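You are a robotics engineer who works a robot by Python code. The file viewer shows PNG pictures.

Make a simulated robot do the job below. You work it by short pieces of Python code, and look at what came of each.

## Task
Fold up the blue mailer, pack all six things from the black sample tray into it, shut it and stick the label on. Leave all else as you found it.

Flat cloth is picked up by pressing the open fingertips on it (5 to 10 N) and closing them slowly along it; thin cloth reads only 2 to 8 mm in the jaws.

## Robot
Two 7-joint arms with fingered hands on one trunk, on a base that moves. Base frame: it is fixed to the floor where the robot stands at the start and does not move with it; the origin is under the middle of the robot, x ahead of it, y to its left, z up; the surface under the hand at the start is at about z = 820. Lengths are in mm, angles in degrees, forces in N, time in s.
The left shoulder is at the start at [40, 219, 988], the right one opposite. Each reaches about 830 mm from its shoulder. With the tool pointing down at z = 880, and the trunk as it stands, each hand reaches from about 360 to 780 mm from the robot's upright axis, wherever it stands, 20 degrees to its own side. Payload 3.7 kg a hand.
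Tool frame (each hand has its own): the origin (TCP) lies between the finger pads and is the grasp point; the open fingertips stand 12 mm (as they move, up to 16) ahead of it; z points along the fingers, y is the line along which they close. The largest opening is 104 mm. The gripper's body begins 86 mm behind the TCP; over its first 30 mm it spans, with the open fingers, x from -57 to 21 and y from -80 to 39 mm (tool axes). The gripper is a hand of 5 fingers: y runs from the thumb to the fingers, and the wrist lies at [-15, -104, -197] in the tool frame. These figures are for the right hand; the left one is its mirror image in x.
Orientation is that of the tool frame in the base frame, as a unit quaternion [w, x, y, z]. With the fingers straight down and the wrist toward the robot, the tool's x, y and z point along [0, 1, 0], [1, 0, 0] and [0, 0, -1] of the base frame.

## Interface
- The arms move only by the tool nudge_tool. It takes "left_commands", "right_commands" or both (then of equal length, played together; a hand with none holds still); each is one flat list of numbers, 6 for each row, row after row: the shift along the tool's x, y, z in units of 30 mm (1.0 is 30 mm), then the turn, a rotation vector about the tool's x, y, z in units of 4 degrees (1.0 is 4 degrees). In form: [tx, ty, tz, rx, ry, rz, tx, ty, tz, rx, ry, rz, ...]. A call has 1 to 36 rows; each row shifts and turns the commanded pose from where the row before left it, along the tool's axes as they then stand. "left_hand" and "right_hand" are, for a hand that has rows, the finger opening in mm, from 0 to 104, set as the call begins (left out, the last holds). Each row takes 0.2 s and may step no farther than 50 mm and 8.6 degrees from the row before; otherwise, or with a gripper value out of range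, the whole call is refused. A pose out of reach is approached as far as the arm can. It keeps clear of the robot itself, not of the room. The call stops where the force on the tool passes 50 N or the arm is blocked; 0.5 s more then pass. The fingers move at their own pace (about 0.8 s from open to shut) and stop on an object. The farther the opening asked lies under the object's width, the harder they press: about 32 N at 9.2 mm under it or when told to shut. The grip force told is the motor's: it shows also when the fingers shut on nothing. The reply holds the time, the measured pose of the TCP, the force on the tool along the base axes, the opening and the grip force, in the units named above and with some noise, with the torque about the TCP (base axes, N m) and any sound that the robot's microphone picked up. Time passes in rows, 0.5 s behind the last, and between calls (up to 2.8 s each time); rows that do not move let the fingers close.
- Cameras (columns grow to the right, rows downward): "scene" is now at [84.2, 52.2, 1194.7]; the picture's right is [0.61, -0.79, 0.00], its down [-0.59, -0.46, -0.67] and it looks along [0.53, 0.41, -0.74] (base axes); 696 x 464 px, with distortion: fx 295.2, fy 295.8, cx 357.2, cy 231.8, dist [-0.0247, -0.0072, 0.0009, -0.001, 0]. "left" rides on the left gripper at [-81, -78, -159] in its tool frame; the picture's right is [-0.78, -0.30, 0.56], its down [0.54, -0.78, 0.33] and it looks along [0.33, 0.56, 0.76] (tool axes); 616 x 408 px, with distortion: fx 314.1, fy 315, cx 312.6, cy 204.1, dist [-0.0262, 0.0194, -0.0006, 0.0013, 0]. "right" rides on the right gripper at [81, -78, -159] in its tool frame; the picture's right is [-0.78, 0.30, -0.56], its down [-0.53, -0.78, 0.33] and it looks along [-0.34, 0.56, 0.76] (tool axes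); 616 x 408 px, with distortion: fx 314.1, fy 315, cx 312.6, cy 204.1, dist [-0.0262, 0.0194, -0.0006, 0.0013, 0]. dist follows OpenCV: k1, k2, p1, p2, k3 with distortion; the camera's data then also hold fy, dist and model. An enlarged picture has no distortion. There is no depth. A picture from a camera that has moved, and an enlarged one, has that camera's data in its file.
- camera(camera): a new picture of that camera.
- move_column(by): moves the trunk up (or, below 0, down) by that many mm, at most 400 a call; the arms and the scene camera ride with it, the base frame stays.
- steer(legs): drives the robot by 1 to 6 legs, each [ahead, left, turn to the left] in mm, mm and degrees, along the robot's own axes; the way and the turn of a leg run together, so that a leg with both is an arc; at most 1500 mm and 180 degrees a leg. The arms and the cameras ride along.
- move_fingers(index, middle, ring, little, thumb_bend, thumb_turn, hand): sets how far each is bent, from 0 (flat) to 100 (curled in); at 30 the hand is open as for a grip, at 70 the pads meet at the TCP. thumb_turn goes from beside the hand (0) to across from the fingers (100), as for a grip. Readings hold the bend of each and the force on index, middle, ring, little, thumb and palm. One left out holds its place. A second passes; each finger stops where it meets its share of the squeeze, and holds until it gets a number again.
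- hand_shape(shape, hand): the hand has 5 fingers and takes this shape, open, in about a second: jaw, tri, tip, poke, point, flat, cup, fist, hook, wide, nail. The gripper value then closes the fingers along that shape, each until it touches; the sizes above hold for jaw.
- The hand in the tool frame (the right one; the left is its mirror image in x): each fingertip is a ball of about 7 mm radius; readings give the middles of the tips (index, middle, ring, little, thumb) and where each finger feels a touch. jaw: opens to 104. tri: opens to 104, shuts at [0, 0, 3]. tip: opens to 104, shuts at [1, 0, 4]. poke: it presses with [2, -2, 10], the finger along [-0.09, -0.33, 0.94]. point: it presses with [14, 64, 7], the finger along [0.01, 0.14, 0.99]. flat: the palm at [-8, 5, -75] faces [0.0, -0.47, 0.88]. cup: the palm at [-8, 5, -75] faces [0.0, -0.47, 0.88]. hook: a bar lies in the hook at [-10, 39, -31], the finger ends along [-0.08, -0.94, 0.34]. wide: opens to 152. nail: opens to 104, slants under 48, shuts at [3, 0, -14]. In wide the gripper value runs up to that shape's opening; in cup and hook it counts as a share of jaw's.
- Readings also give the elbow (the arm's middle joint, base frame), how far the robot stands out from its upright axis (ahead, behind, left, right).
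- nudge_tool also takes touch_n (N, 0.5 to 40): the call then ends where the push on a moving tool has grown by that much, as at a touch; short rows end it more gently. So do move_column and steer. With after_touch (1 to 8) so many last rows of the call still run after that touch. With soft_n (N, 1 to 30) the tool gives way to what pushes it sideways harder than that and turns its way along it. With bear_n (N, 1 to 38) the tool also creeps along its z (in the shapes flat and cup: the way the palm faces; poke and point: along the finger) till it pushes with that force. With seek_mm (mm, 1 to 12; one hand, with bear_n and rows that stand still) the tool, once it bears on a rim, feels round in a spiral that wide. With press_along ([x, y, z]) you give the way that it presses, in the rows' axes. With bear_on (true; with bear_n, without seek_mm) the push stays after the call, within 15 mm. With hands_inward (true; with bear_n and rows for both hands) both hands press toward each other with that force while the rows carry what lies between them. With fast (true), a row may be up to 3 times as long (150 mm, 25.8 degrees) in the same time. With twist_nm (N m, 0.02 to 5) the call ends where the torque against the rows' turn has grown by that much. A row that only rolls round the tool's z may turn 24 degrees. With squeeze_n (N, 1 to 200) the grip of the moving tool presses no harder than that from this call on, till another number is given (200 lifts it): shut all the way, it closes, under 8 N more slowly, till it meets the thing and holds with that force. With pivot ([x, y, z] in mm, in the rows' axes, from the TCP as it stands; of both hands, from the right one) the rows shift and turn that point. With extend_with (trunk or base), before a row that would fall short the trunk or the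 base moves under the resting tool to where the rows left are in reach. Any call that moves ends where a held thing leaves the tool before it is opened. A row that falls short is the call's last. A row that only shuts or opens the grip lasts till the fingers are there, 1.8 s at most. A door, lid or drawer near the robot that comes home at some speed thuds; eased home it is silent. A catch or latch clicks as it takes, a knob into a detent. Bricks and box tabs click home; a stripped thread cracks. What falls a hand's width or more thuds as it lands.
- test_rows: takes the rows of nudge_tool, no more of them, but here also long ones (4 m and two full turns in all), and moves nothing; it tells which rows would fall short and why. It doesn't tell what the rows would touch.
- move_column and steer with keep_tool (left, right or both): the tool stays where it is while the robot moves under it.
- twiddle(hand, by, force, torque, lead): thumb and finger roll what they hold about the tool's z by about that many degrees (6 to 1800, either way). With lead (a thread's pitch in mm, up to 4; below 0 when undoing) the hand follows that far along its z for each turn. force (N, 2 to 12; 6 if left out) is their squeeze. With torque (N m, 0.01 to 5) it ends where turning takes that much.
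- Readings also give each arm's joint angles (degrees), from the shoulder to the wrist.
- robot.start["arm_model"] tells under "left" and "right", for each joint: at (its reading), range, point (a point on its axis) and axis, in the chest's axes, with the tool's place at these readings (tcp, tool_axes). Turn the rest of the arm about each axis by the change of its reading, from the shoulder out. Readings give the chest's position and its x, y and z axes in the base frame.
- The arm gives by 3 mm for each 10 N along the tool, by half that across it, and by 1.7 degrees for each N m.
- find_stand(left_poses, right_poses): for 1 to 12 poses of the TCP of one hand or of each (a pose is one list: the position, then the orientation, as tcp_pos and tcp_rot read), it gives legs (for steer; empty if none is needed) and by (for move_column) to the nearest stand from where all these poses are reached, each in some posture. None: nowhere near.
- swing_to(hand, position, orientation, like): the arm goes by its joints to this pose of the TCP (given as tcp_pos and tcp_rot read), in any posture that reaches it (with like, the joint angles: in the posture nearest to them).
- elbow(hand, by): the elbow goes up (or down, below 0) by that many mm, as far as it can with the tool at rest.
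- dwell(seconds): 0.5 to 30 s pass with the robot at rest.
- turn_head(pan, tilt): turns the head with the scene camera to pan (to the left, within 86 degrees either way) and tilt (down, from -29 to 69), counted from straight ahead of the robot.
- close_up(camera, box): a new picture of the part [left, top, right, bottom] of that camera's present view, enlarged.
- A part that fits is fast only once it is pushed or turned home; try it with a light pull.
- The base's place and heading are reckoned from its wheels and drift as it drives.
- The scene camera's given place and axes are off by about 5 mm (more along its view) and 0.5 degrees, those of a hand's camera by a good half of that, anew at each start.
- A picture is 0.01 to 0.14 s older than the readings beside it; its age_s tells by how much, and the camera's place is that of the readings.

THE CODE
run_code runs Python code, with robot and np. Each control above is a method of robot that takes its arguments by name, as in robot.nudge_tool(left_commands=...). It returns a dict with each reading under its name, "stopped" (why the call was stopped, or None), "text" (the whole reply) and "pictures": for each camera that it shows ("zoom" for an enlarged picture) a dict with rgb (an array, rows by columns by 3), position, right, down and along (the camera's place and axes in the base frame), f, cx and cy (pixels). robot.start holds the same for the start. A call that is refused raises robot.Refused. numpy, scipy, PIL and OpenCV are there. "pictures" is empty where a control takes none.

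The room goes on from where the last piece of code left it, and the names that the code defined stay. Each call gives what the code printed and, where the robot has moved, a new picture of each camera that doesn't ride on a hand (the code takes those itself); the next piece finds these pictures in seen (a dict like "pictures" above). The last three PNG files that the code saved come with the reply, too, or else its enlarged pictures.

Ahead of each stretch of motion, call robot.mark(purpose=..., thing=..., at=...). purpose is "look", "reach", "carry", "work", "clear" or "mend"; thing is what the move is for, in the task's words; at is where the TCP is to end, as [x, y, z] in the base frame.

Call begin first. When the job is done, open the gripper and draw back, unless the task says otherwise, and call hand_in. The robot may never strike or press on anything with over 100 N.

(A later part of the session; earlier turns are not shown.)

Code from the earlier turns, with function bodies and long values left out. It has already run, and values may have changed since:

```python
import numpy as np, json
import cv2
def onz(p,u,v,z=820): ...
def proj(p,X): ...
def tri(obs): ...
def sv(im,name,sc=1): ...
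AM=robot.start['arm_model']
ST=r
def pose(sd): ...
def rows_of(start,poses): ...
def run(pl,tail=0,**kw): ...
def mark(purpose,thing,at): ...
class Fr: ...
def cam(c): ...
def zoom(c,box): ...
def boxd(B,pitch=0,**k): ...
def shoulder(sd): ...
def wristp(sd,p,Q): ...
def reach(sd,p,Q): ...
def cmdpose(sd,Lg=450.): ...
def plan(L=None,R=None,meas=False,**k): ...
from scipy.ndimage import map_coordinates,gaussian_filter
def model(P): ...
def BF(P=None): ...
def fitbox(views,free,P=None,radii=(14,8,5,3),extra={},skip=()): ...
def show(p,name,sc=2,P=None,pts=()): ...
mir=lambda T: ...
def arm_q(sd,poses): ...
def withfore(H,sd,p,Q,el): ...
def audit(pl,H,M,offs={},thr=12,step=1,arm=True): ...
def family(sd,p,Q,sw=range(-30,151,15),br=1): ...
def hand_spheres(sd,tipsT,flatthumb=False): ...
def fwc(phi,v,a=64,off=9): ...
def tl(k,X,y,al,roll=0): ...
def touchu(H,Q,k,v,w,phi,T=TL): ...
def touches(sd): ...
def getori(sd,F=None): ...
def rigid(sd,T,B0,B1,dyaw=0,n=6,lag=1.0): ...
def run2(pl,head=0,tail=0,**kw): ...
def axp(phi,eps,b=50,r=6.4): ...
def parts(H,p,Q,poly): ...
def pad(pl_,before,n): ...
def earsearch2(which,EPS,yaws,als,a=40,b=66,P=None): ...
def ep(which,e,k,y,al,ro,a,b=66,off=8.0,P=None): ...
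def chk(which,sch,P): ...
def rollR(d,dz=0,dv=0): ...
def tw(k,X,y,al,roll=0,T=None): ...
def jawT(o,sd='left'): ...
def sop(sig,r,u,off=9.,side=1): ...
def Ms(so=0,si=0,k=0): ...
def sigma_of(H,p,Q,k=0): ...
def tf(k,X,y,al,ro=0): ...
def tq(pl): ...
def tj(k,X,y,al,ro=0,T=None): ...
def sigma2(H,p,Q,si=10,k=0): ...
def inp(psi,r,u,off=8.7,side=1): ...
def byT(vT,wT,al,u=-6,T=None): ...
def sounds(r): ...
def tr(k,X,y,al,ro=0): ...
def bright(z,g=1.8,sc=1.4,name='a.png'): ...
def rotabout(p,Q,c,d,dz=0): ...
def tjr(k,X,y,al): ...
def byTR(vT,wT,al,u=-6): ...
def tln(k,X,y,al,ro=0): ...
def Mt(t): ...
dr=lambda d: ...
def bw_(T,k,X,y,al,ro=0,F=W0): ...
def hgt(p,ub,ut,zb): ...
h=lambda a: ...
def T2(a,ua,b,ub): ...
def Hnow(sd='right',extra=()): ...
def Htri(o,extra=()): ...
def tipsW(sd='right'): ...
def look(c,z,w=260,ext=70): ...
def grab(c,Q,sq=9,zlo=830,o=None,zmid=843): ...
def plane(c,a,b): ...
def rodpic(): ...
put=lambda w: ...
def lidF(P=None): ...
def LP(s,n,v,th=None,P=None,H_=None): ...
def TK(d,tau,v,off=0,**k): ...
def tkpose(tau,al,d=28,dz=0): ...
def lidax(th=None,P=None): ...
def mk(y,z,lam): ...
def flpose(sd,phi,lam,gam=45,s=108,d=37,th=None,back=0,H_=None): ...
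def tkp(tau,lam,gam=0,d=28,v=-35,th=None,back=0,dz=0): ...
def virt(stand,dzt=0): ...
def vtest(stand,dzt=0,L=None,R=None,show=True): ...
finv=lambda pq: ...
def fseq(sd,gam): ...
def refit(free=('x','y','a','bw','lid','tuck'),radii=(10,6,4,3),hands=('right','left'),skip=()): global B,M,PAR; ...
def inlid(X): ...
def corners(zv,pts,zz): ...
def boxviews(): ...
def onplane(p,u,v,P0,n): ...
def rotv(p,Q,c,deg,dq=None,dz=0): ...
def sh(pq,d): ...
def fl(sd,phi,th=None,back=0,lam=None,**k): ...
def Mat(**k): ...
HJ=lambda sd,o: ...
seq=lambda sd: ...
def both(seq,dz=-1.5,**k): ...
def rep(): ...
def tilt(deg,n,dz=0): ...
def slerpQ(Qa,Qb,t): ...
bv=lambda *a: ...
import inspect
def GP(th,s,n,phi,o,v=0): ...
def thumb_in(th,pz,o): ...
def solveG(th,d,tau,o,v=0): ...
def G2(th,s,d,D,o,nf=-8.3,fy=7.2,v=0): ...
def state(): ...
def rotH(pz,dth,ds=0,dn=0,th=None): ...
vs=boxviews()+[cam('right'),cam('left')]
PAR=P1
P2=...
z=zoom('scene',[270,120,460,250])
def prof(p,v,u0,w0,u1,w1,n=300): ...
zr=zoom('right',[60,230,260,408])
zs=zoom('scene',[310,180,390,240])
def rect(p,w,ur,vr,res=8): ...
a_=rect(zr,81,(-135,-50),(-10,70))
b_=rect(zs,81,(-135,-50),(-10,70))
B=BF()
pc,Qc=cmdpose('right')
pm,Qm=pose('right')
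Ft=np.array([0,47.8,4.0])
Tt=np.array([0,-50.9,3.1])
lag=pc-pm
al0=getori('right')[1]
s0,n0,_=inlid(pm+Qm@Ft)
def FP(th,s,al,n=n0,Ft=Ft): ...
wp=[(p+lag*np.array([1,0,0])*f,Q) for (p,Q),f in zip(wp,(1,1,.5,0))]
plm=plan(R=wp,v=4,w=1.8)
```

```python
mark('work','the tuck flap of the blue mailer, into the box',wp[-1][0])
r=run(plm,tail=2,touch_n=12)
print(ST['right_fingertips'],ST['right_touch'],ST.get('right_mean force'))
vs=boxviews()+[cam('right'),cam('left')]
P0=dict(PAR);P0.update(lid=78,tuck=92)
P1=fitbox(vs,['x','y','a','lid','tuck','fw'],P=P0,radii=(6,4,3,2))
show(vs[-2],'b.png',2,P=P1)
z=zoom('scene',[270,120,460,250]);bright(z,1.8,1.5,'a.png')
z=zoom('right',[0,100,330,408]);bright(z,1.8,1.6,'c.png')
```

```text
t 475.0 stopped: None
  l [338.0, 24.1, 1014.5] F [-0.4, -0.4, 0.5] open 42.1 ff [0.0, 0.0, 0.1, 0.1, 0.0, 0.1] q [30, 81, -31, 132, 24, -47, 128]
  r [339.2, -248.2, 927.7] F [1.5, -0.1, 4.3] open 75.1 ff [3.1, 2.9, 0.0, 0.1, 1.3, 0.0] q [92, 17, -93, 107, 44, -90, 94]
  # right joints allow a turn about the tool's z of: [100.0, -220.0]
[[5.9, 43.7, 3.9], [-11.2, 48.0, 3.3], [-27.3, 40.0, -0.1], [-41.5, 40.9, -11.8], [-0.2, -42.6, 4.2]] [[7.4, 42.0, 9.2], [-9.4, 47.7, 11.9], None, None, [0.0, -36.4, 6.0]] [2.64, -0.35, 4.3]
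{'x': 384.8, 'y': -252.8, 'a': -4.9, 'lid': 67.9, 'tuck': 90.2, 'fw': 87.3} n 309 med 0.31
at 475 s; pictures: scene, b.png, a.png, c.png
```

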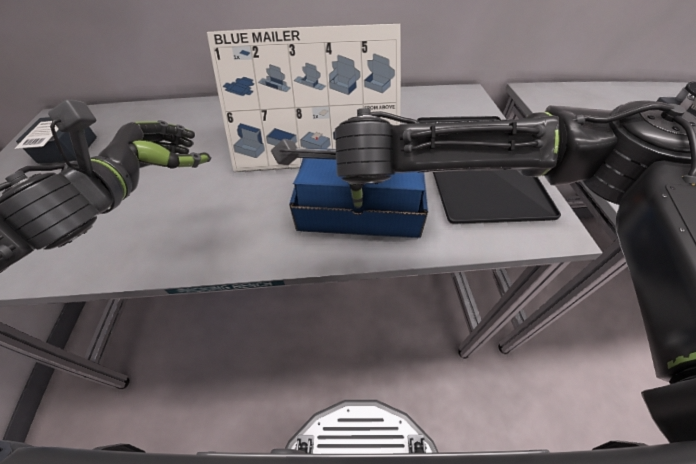

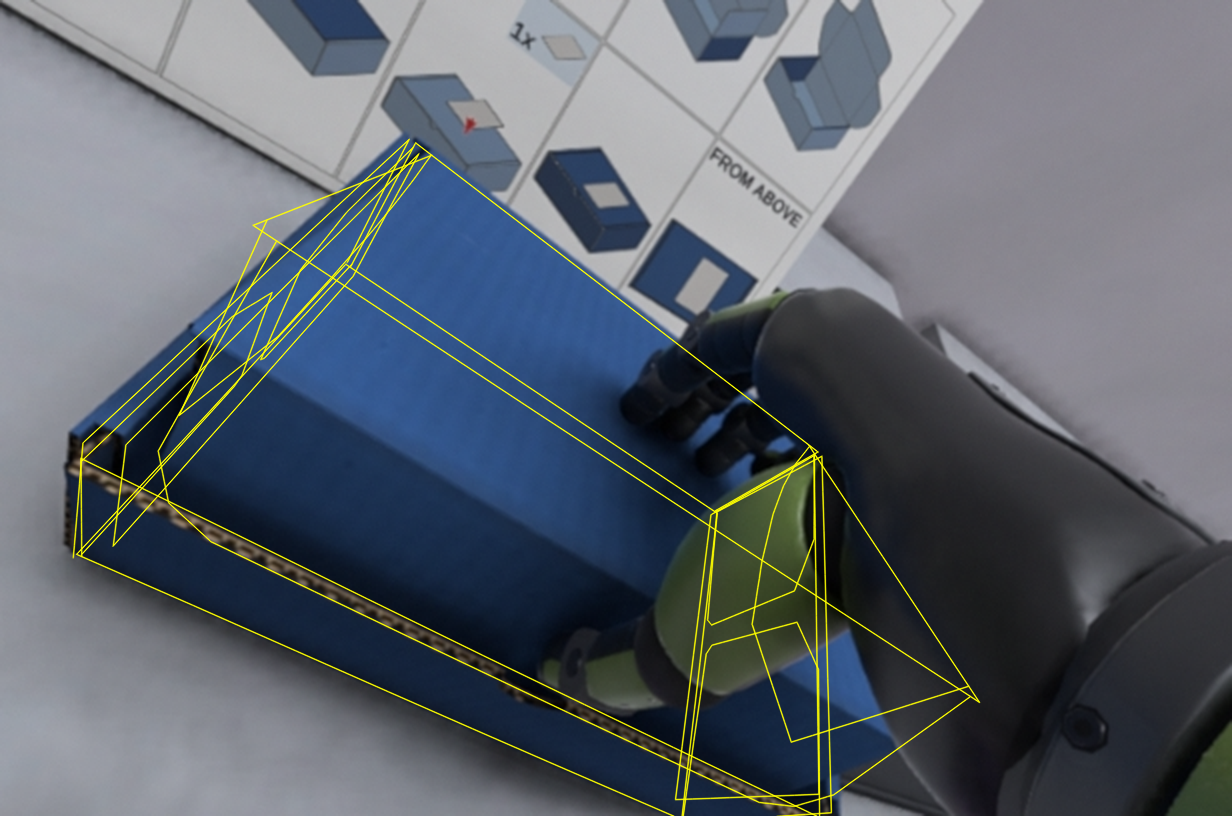

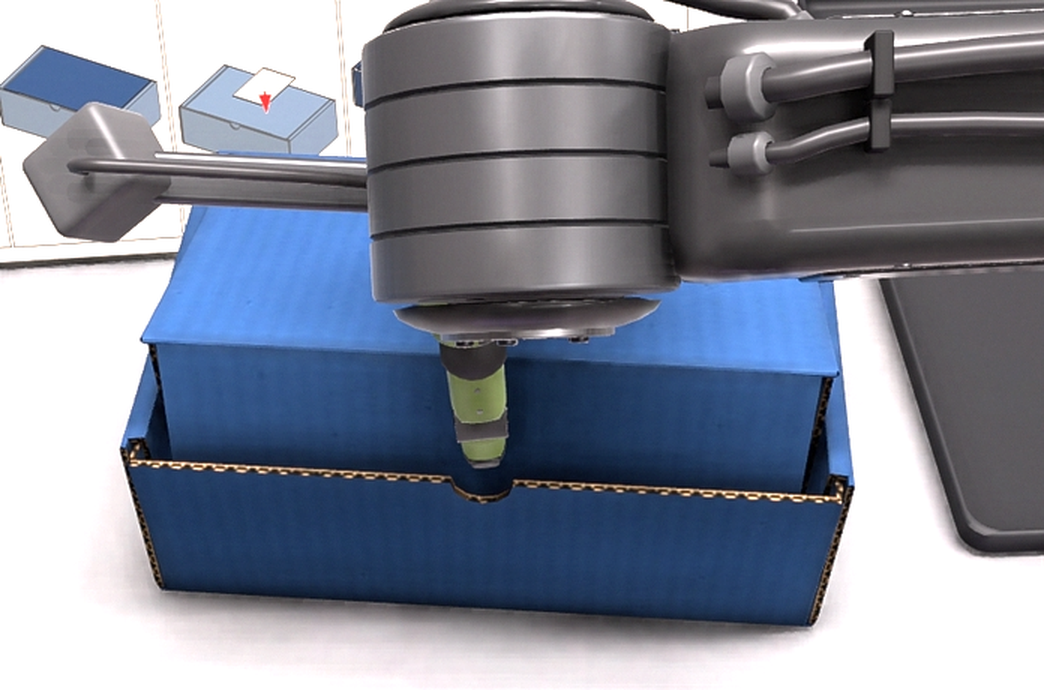

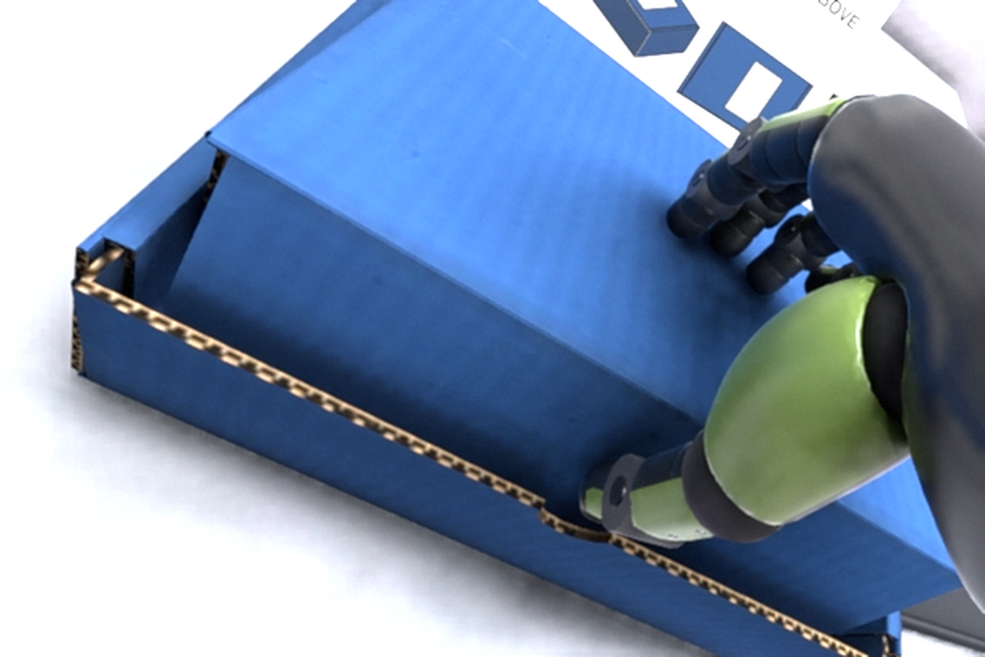

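```python
P0=dict(P1);P0.update(lid=79,tuck=90)
P1=fitbox(vs,['x','y','a','fw'],P=P0,radii=(4,3,2),skip=('tuck','fl0','fl1'))
PAR=P1;B=BF();M=model(PAR);state()
F2=np.array([0,57.2,3.6])
wp=[FP(78,88,10,-7,F2),FP(85,94,8,-6.5,F2),FP(93.5,98,6,-6.5,F2)]
for g in wp: print(np.round(B.inv(g[0]),1),np.round(B.inv(g[0]+g[1]@np.array([0,-58,3])),1))
pln=plan(R=wp,v=4.5,w=2);print(len(pln['right'][1]),tq(pln))
mark('work','the lid of the blue mailer, pressed shut',wp[-1][0])
r=run(pln,tail=2,touch_n=10,right_hand=100)
print(ST['right_fingertips'],ST['right_touch'],ST.get('right_mean force'))
print(np.round([B.inv(t) for t in tipsW('right')],1))
z=zoom('scene',[270,120,460,250]);bright(z,1.8,1.5,'a.png')
c=cam('right');bright(c,1.5,2,'c.png')
```

```text
{'x': 384.7, 'y': -253.1, 'a': -5.0, 'fw': 87.3} n 189 med 0.3
[ -2.1   7.1 112. ] [93.6 -8.3  7.1]
[  2.1 -10.  113.4] [ 89.9 -10.7 -10. ]
[ -6.3 -26.1 115.3] [ 98.5 -10.7 -26.1]
[ -7.5 -40.3 127.1] [102.3 -21.8 -40.3]
[-86.8   0.5  95.6] [172.4  26.8   0.5]
d 26.8 off 9.4
fw [ -87.9 -125.5   81.1] corner [ -71.6 -112.   119.6] tip [-88.6 -93.   46.5]
[-46.   -0.  104.3] [-45.8   1.  107.7] [ 0.3 10.7 -0.2]
[-54.4  -0.  101.4] [-111.    -0.    88.4]
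[-63.    0.   92.9] [-120.1    0.    81.9]
[-68.3  -0.   80.8] [-125.7   -0.    71.7]
9 every row is in reach
t 477.4 stopped: None
  l [337.8, 24.1, 1014.5] F [-1.3, -0.7, 0.1] open 42.1 ff [0.0, 0.0, 0.1, 0.0, 0.0, 0.0] q [30, 80, -31, 132, 24, -47, 128]
  r [318.0, -245.3, 905.4] F [2.0, 0.7, 7.3] open 95.7 ff [0.2, 6.6, 0.1, 0.1, 0.0, 0.1] q [90, 17, -93, 108, 45, -91, 96]
  # right joints allow a turn about the tool's z of: [100.0, -230.0]
[[5.9, 54.2, 4.3], [-10.3, 57.2, 4.0], [-27.0, 57.7, 0.9], [-43.4, 55.5, -18.3], [-0.7, -57.6, 1.4]] [None, [-8.6, 60.0, 10.8], None, None, None] [1.34, 0.36, 6.76]
[[ -12.8    8.    87.7]
 [  -9.9   -8.2   88.4]
 [  -9.7  -24.9   91.6]
 [ -14.2  -41.2  110.5]
 [-124.1    1.2   77. ]]
at 477 s; pictures: scene, a.png, c.png
```

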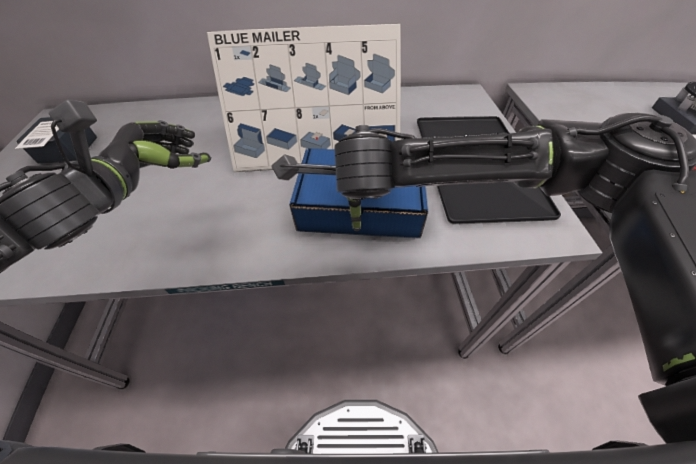

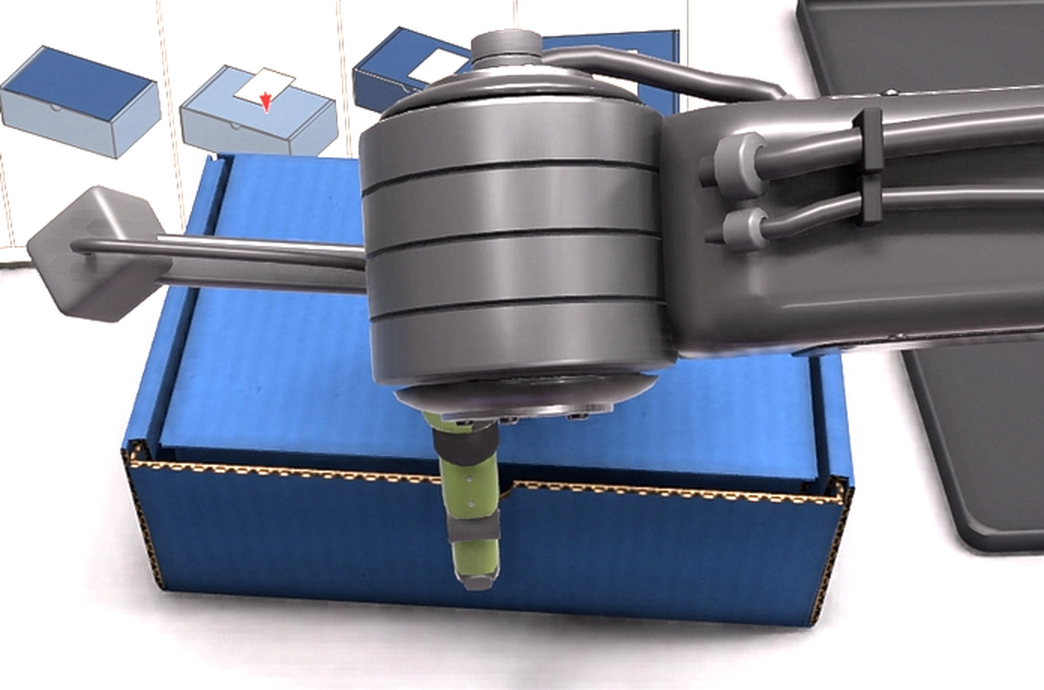

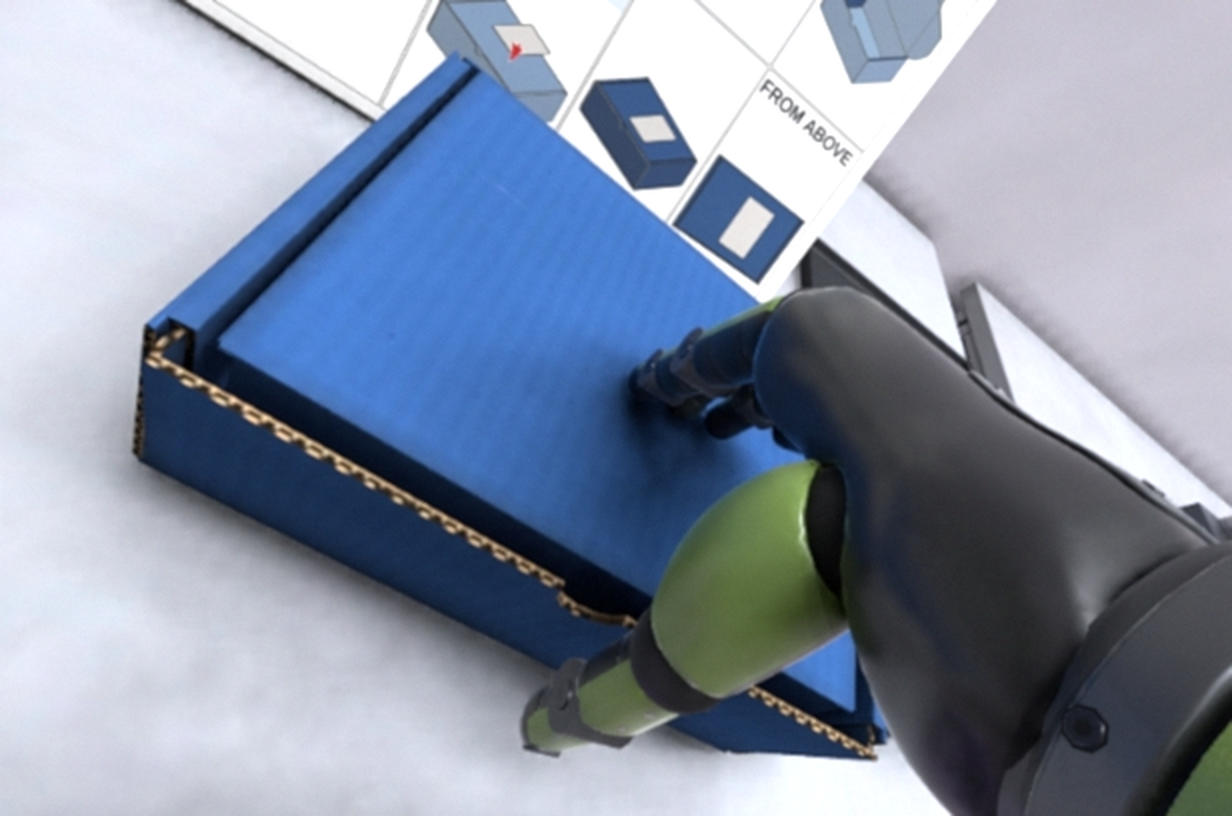

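```python
z=zoom('right',[325,65,415,150]);sv(z['rgb'],'a.png',1.5);zc1=z
z=zoom('right',[205,0,355,100]);sv(z['rgb'],'b.png',1.5);zc2=z
z=zoom('left',[0,15,130,115]);bright(z,1.2,2,'c.png');zl=z
```

```text
at 477 s; pictures: a.png, b.png, c.png
```

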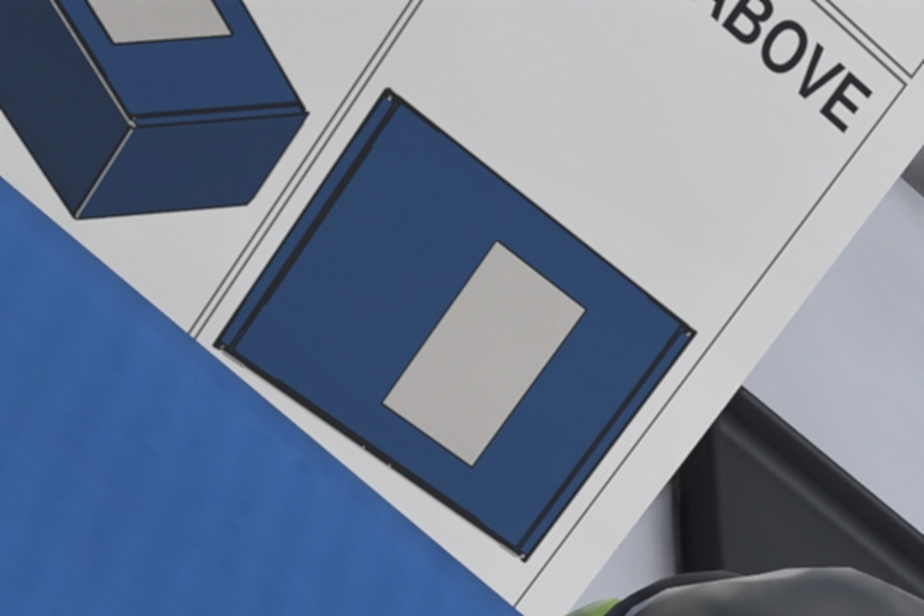

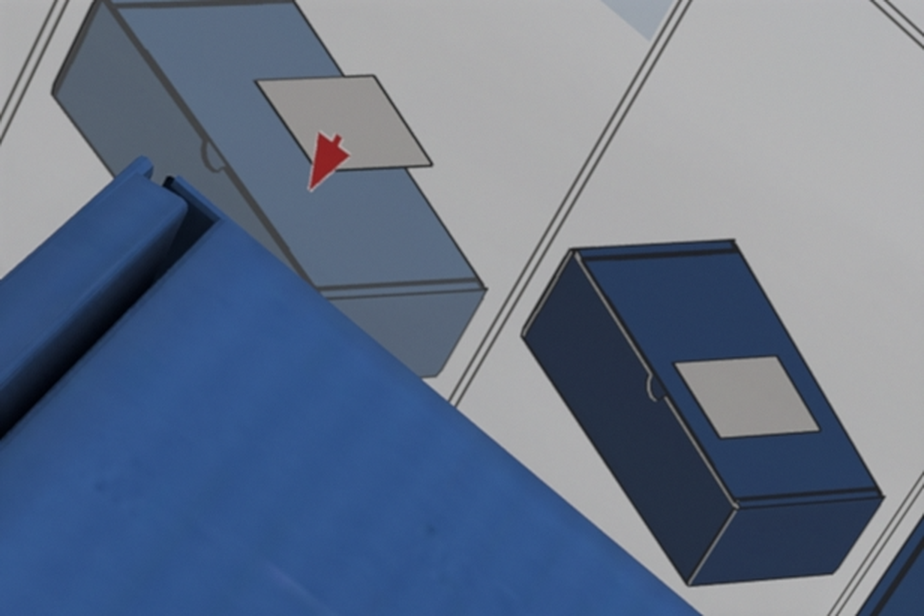

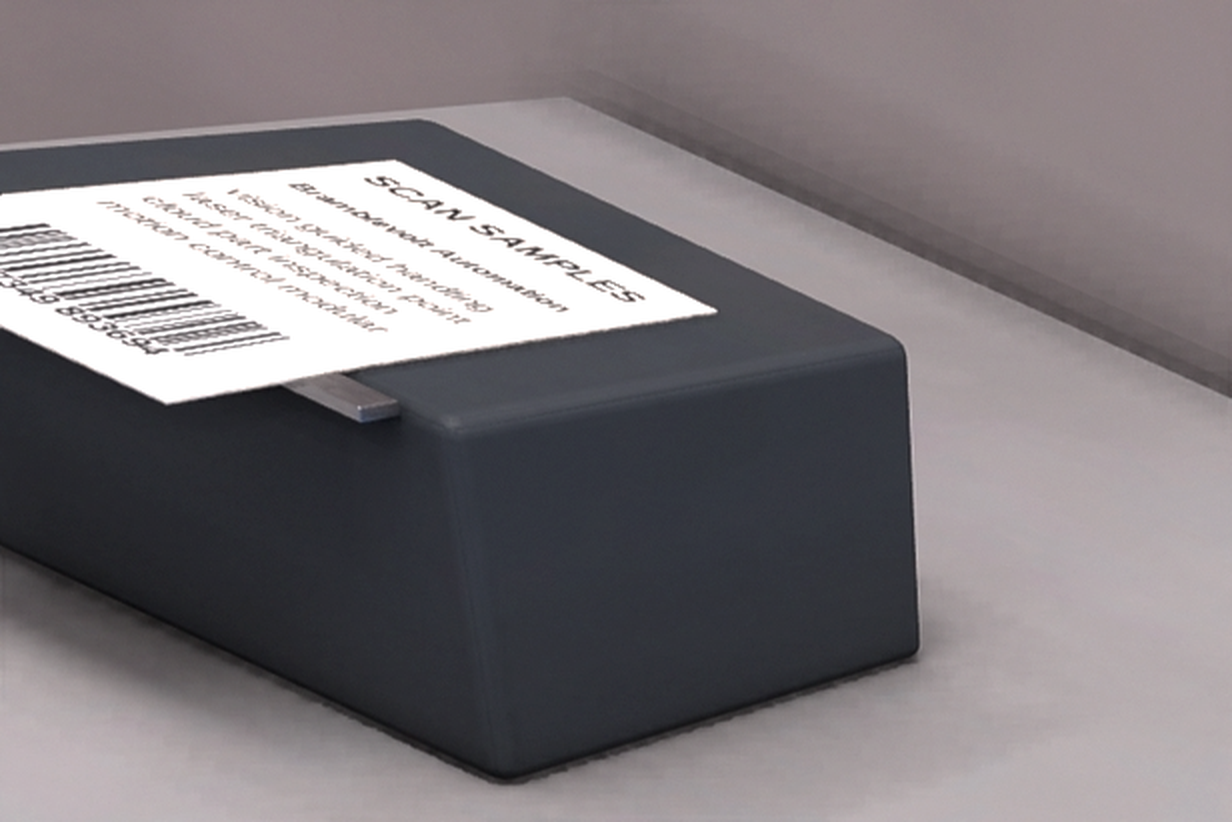

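```python
src=np.float32([(388,88),(696,332),(525,561),(213,346)]);dst=np.float32([(85.4,130),(85.4,-130),(-85.4,-130),(-85.4,130)])
Hm=cv2.getPerspectiveTransform(src,dst)
lab=cv2.perspectiveTransform(np.float32([[(497,241),(586,310),(472,466),(383,403)]]),Hm)[0];print(np.round(lab,1),lab.mean(0))
S_=np.array([[0,-4,600],[-4,0,420],[0,0,1.]])@Hm@np.diag([1.5,1.5,1])
sv(cv2.warpPerspective(zc1['rgb'],S_,(1200,840)),'a.png',1)
sc=cam('scene');z=zoom('scene',[0,95,120,185]);bright(z,1.3,1.8,'b.png')
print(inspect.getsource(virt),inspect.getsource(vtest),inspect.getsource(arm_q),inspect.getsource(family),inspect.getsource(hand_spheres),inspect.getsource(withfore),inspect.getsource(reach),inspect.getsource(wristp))
```

```text
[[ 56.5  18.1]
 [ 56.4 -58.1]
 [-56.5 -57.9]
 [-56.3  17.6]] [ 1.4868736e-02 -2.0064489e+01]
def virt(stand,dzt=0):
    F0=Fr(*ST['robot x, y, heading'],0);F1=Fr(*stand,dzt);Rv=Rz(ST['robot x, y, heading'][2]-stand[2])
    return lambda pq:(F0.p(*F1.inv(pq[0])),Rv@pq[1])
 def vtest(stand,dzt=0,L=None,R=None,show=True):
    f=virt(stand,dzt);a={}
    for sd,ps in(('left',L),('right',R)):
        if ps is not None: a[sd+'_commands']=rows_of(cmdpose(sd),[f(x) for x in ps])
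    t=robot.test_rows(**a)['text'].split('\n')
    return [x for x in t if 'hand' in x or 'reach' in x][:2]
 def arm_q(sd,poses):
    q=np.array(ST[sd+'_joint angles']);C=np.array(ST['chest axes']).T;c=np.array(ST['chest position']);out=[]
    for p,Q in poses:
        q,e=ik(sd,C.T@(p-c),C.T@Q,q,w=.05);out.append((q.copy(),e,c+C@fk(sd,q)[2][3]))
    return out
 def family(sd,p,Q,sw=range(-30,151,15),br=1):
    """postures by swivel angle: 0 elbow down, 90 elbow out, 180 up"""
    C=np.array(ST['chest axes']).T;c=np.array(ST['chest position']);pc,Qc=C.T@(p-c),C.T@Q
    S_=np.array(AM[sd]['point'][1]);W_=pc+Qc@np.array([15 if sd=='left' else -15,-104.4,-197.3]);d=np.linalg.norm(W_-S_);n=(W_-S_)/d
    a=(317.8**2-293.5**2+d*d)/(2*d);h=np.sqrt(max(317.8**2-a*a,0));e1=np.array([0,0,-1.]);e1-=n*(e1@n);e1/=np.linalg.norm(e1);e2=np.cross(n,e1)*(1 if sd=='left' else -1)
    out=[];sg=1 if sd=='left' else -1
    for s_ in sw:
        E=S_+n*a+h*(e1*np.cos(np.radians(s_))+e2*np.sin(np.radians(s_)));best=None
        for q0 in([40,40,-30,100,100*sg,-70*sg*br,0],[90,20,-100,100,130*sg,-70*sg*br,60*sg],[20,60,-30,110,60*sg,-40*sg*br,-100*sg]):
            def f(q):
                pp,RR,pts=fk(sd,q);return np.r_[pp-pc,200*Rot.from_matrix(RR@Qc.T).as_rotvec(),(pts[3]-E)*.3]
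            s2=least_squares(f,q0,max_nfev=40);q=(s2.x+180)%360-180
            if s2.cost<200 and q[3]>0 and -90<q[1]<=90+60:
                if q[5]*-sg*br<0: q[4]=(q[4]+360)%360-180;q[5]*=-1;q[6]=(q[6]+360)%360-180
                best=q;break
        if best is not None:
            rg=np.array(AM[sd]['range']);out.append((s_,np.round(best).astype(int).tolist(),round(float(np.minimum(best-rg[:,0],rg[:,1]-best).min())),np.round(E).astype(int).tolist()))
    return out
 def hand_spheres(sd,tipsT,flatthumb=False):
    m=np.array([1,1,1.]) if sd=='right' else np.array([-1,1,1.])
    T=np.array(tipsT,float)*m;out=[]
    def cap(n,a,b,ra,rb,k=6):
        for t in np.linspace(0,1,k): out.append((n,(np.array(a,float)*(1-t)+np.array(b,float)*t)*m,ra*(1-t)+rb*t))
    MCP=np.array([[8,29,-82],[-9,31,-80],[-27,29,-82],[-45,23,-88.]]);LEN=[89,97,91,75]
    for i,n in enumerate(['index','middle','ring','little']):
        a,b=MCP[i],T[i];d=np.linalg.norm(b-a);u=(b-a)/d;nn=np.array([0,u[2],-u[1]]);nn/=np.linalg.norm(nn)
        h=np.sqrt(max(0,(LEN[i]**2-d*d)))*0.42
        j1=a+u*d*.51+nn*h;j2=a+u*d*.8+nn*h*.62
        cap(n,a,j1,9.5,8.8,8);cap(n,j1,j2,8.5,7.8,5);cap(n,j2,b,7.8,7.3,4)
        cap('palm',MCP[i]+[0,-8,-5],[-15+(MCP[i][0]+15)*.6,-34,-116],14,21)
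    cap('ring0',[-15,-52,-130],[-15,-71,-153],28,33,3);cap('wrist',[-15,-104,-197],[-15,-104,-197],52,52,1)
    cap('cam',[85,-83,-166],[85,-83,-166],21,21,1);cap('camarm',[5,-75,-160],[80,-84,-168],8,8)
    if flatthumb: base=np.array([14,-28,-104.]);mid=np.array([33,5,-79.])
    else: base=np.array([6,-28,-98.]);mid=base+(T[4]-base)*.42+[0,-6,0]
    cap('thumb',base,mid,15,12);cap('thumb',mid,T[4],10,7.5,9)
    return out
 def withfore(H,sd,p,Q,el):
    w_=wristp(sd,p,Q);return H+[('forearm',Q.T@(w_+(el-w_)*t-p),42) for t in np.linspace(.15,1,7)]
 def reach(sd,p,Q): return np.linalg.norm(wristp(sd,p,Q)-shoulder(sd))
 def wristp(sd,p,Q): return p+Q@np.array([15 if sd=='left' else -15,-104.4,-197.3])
at 477 s; pictures: a.png, b.png
```

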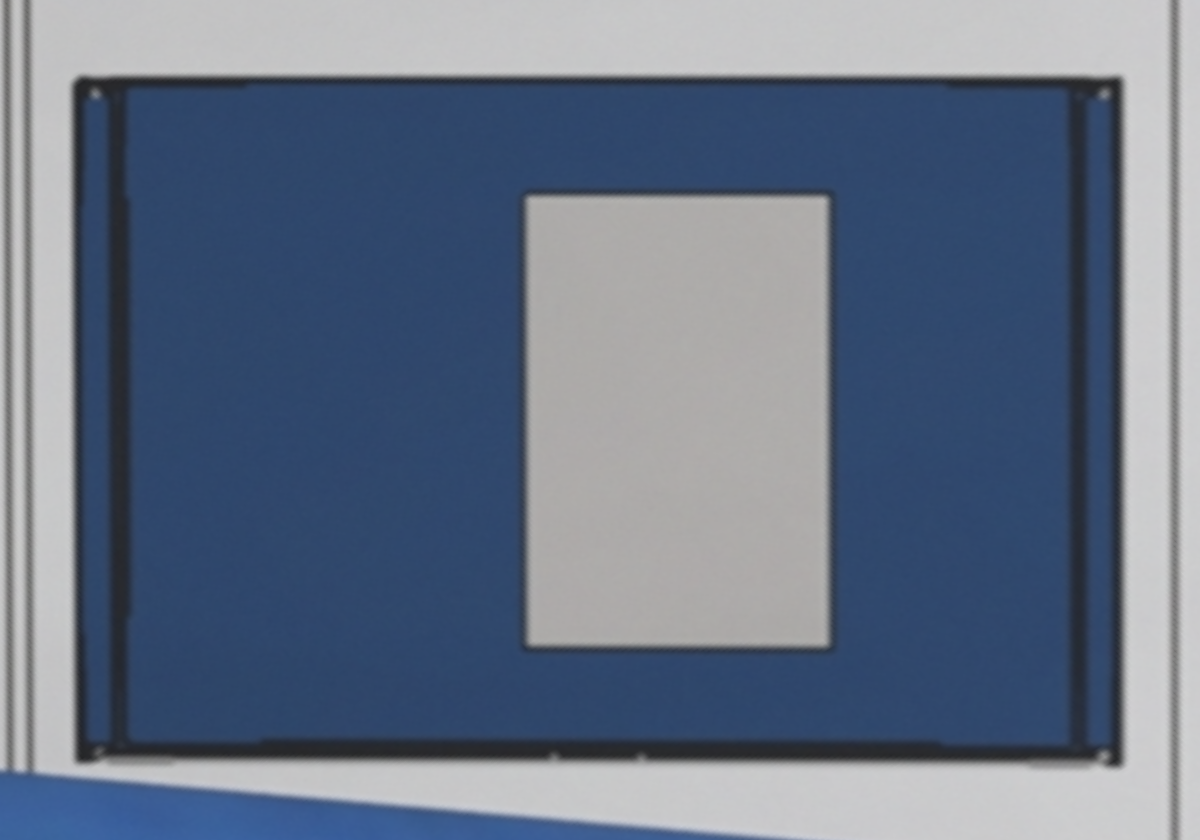

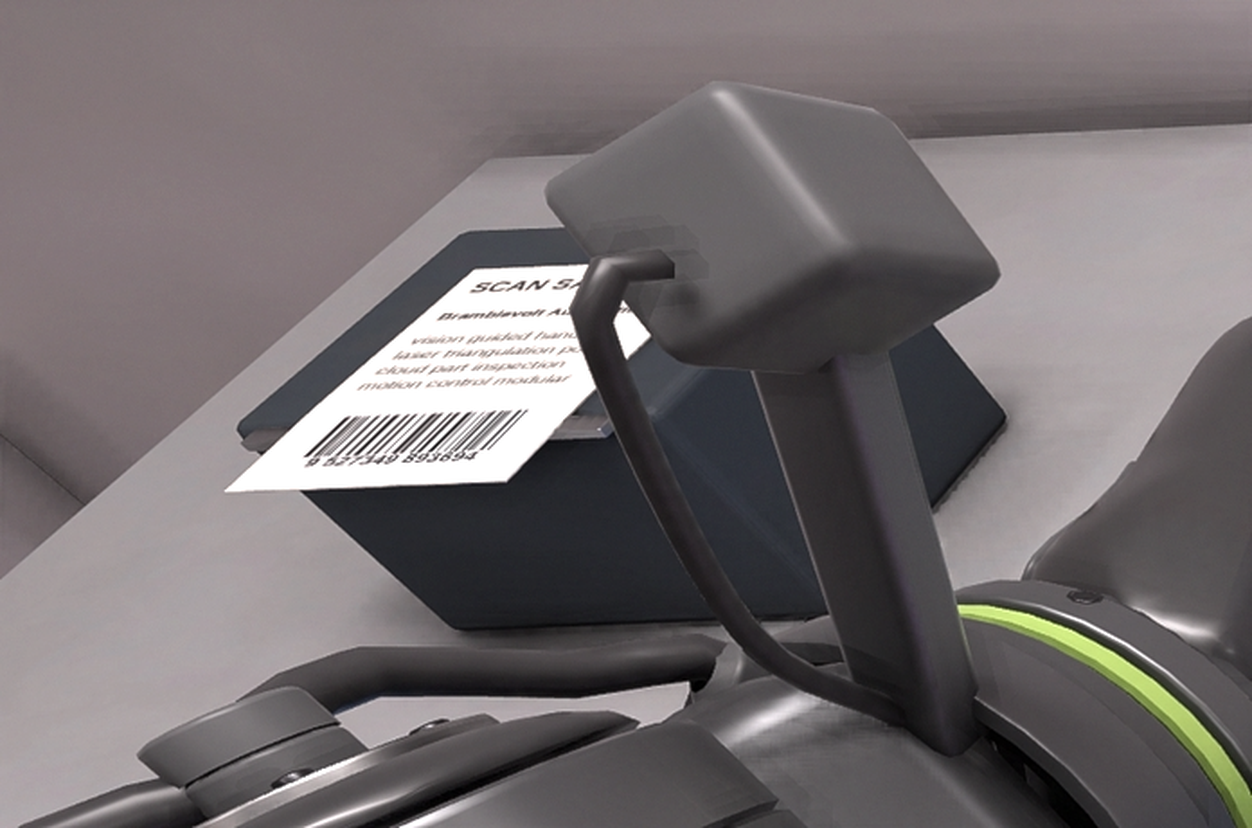

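```python
zs=z
def t2(a,b): return tri([(zl,a[0]/2,a[1]/2),(zs,b[0]/1.8,b[1]/1.8)])
try:
    print('FR',t2((165,403),(508,482)));print('BL',t2((395,160),(473,269)));print('plateR',t2((360,408),(603,428)));print('blockFR',t2((505,783),(850,618)))
except Exception as e: print(e)
for nm,uv in(('FR',(165,403)),('BR',(717,312)),('BL',(395,160)),('plate',(360,408)),('plate2',(398,402))): print(nm,np.round(onz(zl,uv[0]/2,uv[1]/2,896),1))
for nm,uv in(('FL',(225,491)),('FR',(508,482)),('BL',(473,269)),('plate',(603,428))): print(nm,np.round(onz(zs,uv[0]/1.8,uv[1]/1.8,896),1))
print('block',np.round(onz(zl,505/2,783/2,820),1),np.round(onz(zl,918/2,655/2,820),1),np.round(onz(zs,458/1.8,630/1.8,820),1))
print('table corner',np.round(onz(zl,570/2,97/2,820),1),np.round(onz(zs,487/1.8,158/1.8,820),1),'leg',np.round(onz(sc,125,383,0),1))
print(AM['left']['range']);print(getori('left'),np.round(pose('left')[1],2),shoulder('left'))
```

```text
FR (array([529.08661363, 518.48096028, 895.36344202]), [0.2339535374598424, 0.23395353746003797])
BL (array([658.20073027, 624.00986206, 885.30972309]), [0.6480664352968653, 0.6480664352966728])
plateR (array([548.15085085, 500.15645264, 899.73860846]), [0.3719637075299681, 0.3719637075300121])
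blockFR (array([565.05543111, 501.07594813, 819.96461482]), [0.34776086019331387, 0.3477608601931791])
FR [528.  516.8 896. ]
BR [641.7 523.2 896. ]
BL [638.4 599.  896. ]
plate [552.9 506.3 896. ]
plate2 [559.9 506.5 896. ]
FL [525.8 595.2 896. ]
FR [528.5 517.8 896. ]
BL [640.9 603.3 896. ]
plate [554.4 507.7 896. ]
block [565.1 501.6 820. ] [671.4 506.6 820. ] [561.2 621.2 820. ]
table corner [849.4 799.2 820. ] [853.3 807.7 820. ] leg [182.6 711.7  -0. ]
[[-66.0, 170.0], [-23.0, 147.0], [-147.0, 147.0], [2.0, 144.0], [-164.0, 164.0], [-115.0, 115.0], [-172.0, 172.0]]
[ 31.2  16.4 -58.6] [[-0.23  0.75  0.62]
 [ 0.47  0.64 -0.61]
 [-0.85  0.15 -0.5 ]] [-128.063    -26.14871 1106.99485]
at 477 s; pictures: none, as the robot has not moved
```

```python
LB=Fr(526.8,556,3.0,895.5)
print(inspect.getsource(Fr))
pick=(LB.p(10.5,0,1.7),LB.r(0,62))
for stand in[(-174,190,-1),(-120,130,-1),(-174,260,-1)]:
    f=virt(stand);p,Q=f(pick);print(stand,round(reach('left',p,Q)))
    for br in(1,-1):
        for x in family('left',p,Q,range(-15,106,20),br): print('  ',br,x)
place=(B.p(-42,-20,112),B.r(0,75))
for stand in[(-174,-247,-1),(-174,-340,-1)]:
    f=virt(stand);p,Q=f(place);print(stand,round(reach('left',p,Q)))
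    for br in(1,-1):
        for x in family('left',p,Q,range(-15,106,20),br): print('  ',br,x)
```

```text
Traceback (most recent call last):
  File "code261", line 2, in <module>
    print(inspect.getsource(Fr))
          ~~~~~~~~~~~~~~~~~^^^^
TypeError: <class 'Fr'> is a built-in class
at 477 s; pictures: none, as the robot has not moved
```

```python
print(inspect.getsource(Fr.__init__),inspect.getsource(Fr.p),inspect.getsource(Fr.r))
pick=(LB.p(10.5,0,1.7),LB.r(0,62));print(pick)
for stand in[(-174,190,-1),(-120,130,-1)]:
    f=virt(stand);p,Q=f(pick);print(stand,round(reach('left',p,Q)))
    for br in(1,-1):
        for x in family('left',p,Q,range(-15,106,20),br): print('  ',br,x)
place=(B.p(-42,-20,112),B.r(0,75))
for stand in[(-174,-247,-1),(-174,-340,-1)]:
    f=virt(stand);p,Q=f(place);print(stand,round(reach('left',p,Q)))
    for br in(1,-1):
        for x in family('left',p,Q,range(-15,106,20),br): print('  ',br,x)
```

```text
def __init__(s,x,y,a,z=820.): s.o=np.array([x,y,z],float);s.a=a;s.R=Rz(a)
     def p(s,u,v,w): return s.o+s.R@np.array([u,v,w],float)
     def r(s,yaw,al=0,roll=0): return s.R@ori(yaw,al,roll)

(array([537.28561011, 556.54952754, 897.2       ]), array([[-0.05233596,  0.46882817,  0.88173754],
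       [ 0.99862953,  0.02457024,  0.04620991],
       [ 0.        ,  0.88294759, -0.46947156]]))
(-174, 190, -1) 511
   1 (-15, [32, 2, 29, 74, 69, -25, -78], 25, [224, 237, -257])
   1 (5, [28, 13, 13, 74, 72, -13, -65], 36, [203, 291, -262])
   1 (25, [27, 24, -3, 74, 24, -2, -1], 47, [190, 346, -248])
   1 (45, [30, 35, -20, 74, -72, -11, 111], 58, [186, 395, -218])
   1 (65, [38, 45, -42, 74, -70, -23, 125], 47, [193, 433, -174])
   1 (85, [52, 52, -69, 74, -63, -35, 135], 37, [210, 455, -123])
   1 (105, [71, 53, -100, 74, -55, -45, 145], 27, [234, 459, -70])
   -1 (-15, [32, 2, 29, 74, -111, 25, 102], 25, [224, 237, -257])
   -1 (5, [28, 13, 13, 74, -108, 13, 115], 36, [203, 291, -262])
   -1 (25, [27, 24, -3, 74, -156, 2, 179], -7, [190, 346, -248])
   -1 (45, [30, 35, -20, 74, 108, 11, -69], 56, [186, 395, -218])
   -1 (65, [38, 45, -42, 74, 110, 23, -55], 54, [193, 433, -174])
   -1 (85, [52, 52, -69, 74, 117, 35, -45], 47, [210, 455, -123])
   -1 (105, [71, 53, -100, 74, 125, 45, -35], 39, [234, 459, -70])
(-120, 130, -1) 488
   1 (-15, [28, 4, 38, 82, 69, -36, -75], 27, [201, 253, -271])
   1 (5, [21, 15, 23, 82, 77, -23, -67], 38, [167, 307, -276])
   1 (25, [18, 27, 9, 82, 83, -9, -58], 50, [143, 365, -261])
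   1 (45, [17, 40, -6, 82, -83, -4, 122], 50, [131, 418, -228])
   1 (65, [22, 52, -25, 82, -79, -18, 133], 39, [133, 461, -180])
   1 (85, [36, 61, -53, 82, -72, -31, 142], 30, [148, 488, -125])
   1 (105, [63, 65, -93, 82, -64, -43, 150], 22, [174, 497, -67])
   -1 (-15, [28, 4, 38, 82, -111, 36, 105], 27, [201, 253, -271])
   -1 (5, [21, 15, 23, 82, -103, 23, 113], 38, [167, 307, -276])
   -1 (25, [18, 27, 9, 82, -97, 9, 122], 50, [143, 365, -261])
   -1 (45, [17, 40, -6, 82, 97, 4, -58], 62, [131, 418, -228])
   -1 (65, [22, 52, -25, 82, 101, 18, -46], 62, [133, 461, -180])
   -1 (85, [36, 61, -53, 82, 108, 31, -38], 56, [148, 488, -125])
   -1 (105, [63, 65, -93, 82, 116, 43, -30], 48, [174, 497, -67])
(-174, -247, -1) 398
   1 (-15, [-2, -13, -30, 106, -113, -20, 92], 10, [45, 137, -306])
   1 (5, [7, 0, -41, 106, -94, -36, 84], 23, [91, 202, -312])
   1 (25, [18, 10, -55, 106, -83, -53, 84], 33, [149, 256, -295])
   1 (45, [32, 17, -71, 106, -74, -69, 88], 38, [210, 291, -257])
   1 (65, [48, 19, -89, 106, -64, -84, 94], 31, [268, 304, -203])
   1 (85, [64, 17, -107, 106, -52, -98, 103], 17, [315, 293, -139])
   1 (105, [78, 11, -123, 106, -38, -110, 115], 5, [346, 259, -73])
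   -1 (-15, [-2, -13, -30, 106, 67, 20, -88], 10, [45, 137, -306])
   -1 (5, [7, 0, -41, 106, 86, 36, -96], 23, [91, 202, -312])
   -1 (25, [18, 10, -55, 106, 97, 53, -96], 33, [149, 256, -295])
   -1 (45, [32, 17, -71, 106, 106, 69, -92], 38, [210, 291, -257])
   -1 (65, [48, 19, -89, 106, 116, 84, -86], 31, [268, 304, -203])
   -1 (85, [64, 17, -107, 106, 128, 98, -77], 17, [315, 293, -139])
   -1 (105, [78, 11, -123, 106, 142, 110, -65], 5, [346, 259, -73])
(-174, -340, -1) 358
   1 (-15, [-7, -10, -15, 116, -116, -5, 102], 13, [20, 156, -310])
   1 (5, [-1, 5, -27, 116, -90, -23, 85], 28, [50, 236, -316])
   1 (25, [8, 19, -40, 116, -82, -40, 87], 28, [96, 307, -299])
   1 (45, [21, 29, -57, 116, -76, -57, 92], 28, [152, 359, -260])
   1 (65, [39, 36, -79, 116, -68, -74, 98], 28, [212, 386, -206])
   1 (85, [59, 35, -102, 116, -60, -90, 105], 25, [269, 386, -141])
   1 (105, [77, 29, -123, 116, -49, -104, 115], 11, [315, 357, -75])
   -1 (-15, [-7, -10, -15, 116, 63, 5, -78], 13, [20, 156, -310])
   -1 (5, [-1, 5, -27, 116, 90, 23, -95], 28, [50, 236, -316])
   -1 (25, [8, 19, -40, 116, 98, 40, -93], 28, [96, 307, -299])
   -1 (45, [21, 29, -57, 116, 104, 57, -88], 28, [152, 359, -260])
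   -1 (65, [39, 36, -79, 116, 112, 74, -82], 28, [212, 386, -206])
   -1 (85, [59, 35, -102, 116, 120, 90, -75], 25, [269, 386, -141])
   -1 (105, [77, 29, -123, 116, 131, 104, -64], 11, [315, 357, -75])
at 477 s; pictures: none, as the robot has not moved
```

```python
PAR.update(lid=93.5,tuck=85,fl0=88,fl1=88);M=model(PAR)
standL=(-174,225,-1)
f=virt(standL)
pre=(LB.p(-75,0,42),LB.r(0,62))
pc,Qc=cmdpose('right')
Rw=[(pc+[0,0,16],Qc),(B.p(-60,-12,135),B.r(8,10)),(B.p(-25,-100,165),B.r(42,20)),(B.p(15,-205,172),B.r(80,30))]
plo=plan(L=[f(pre)],R=Rw,v=26,w=6)
print(len(plo['right'][1]),tq(plo))
audit(plo,{'left':HJ('left',42),'right':HJ('right',100)},Mat(),thr=25)
path=[f(pre)]+[f((pre[0]*(1-t)+pick[0]*t,pick[1])) for t in(.33,.66,1)]+[f((LB.p(5,0,40),LB.r(0,72)))]
print(robot.test_rows(left_commands=rows_of(cmdpose('left'),plo['left'][1]+path))['text'])
for x in arm_q('left',plo['left'][1]+path)[::2]: print(np.round(x[0]),np.round(x[2]))
```

```text
16 every row is in reach
0  l [-68 273 192] r286  | r [-68   0  93] r391 lid:middle 6 |
1  l [-62 277 188] r291  | r [-66  -3 115] r383  |
2  l [-54 281 182] r296  | r [-60 -12 135] r372  |
3  l [-47 286 177] r302  | r [-54 -24 144] r362  |
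4  l [-39 291 172] r309  | r [-49 -37 151] r354  |
5  l [-32 295 167] r316  | r [-43 -53 156] r351  |
6  l [-24 300 161] r323  | r [-36 -70 160] r351  |
7  l [-17 304 156] r331  | r [-30 -87 163] r357  |
8  l [ -9 309 151] r340  | r [ -24 -103  165] r367  |
9  l [ -2 313 145] r350  | r [ -18 -119  167] r384  |
10  l [  6 318 140] r360  | r [ -12 -135  169] r404  |
11  l [ 13 323 135] r370  | r [  -5 -151  170] r427  |
12  l [ 21 327 130] r381  | r [   1 -167  171] r452  |
13  l [ 28 332 124] r393  | r [   7 -183  172] r479  |
14  l [ 35 336 120] r404  | r [  12 -197  172] r503  |
15  l [ 38 338 118] r409  | r [  15 -205  172] r516  |
left [ 29.  58. -43. 104. -46. -39. 105.]
right [ 75.  52. -63.  72. 135. -67. -66.]
every row is in reach
left fingertips at the last pose, as now bent (base frame): [[544.0, 79.0, 961.0], [543.0, 96.0, 962.0], [539.0, 113.0, 963.0], [528.0, 126.0, 969.0], [526.0, 84.0, 907.0]]
[ 30.  80. -31. 132.  22. -47. 127.] [ -76.  284. 1060.]
[ 30.  77. -33. 130.  15. -49. 122.] [ -66.  279. 1044.]
[ 30.  73. -35. 127.   6. -49. 116.] [ -57.  273. 1028.]
[ 30.  70. -38. 124.  -3. -48. 112.] [ -50.  267. 1013.]
[ 30.  67. -39. 120. -12. -47. 108.] [-43. 260. 999.]
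[ 30.  64. -41. 116. -22. -45. 105.] [-37. 253. 986.]
[ 29.  61. -42. 110. -32. -42. 104.] [-30. 245. 972.]
[ 29.  59. -43. 105. -43. -39. 104.] [-25. 236. 960.]
[ 29.  58. -43. 104. -46. -39. 105.] [-23. 234. 957.]
[ 35.  48. -43.  87. -55. -31. 110.] [ 14. 198. 933.]
[ 38.  44. -45.  78. -79. -33. 131.] [ 34. 180. 927.]
at 477 s; pictures: scene
```

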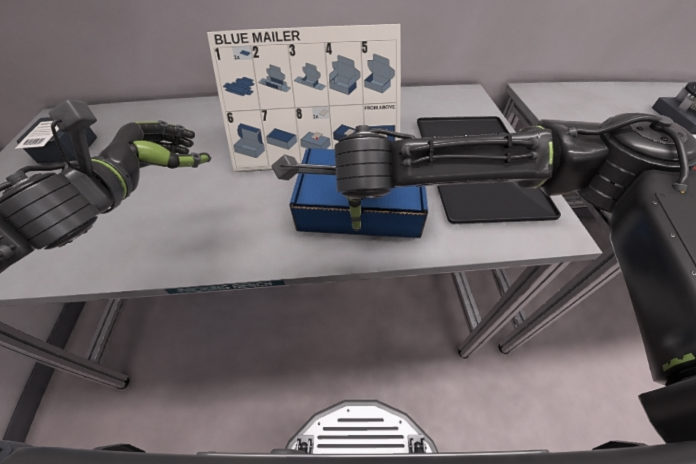

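```python
mark('clear','the lid of the blue mailer',Rw[-1][0])
r=run(plo)
z=zoom('scene',[270,120,460,250]);bright(z,1.6,1.5,'a.png')
c=cam('right');bright(c,1.5,2,'c.png')
```

```text
t 481.1 stopped: None
  l [451.3, 79.4, 936.4] F [-0.2, 1.1, -0.4] open 42.1 ff [0.1, 0.0, 0.0, 0.1, 0.1, 0.1] q [28, 57, -41, 103, -46, -38, 104]
  r [380.9, -460.0, 991.8] F [0.8, -0.2, -0.3] open 95.7 ff [0.0, 0.1, 0.1, 0.0, 0.1, 0.0] q [77, 53, -68, 72, 139, -65, -68]
  # left joints allow a turn about the tool's z of: [290.0, -310.0]
  # right joints allow a turn about the tool's z of: [240.0, -60.0]
at 481 s; pictures: scene, a.png, c.png
```

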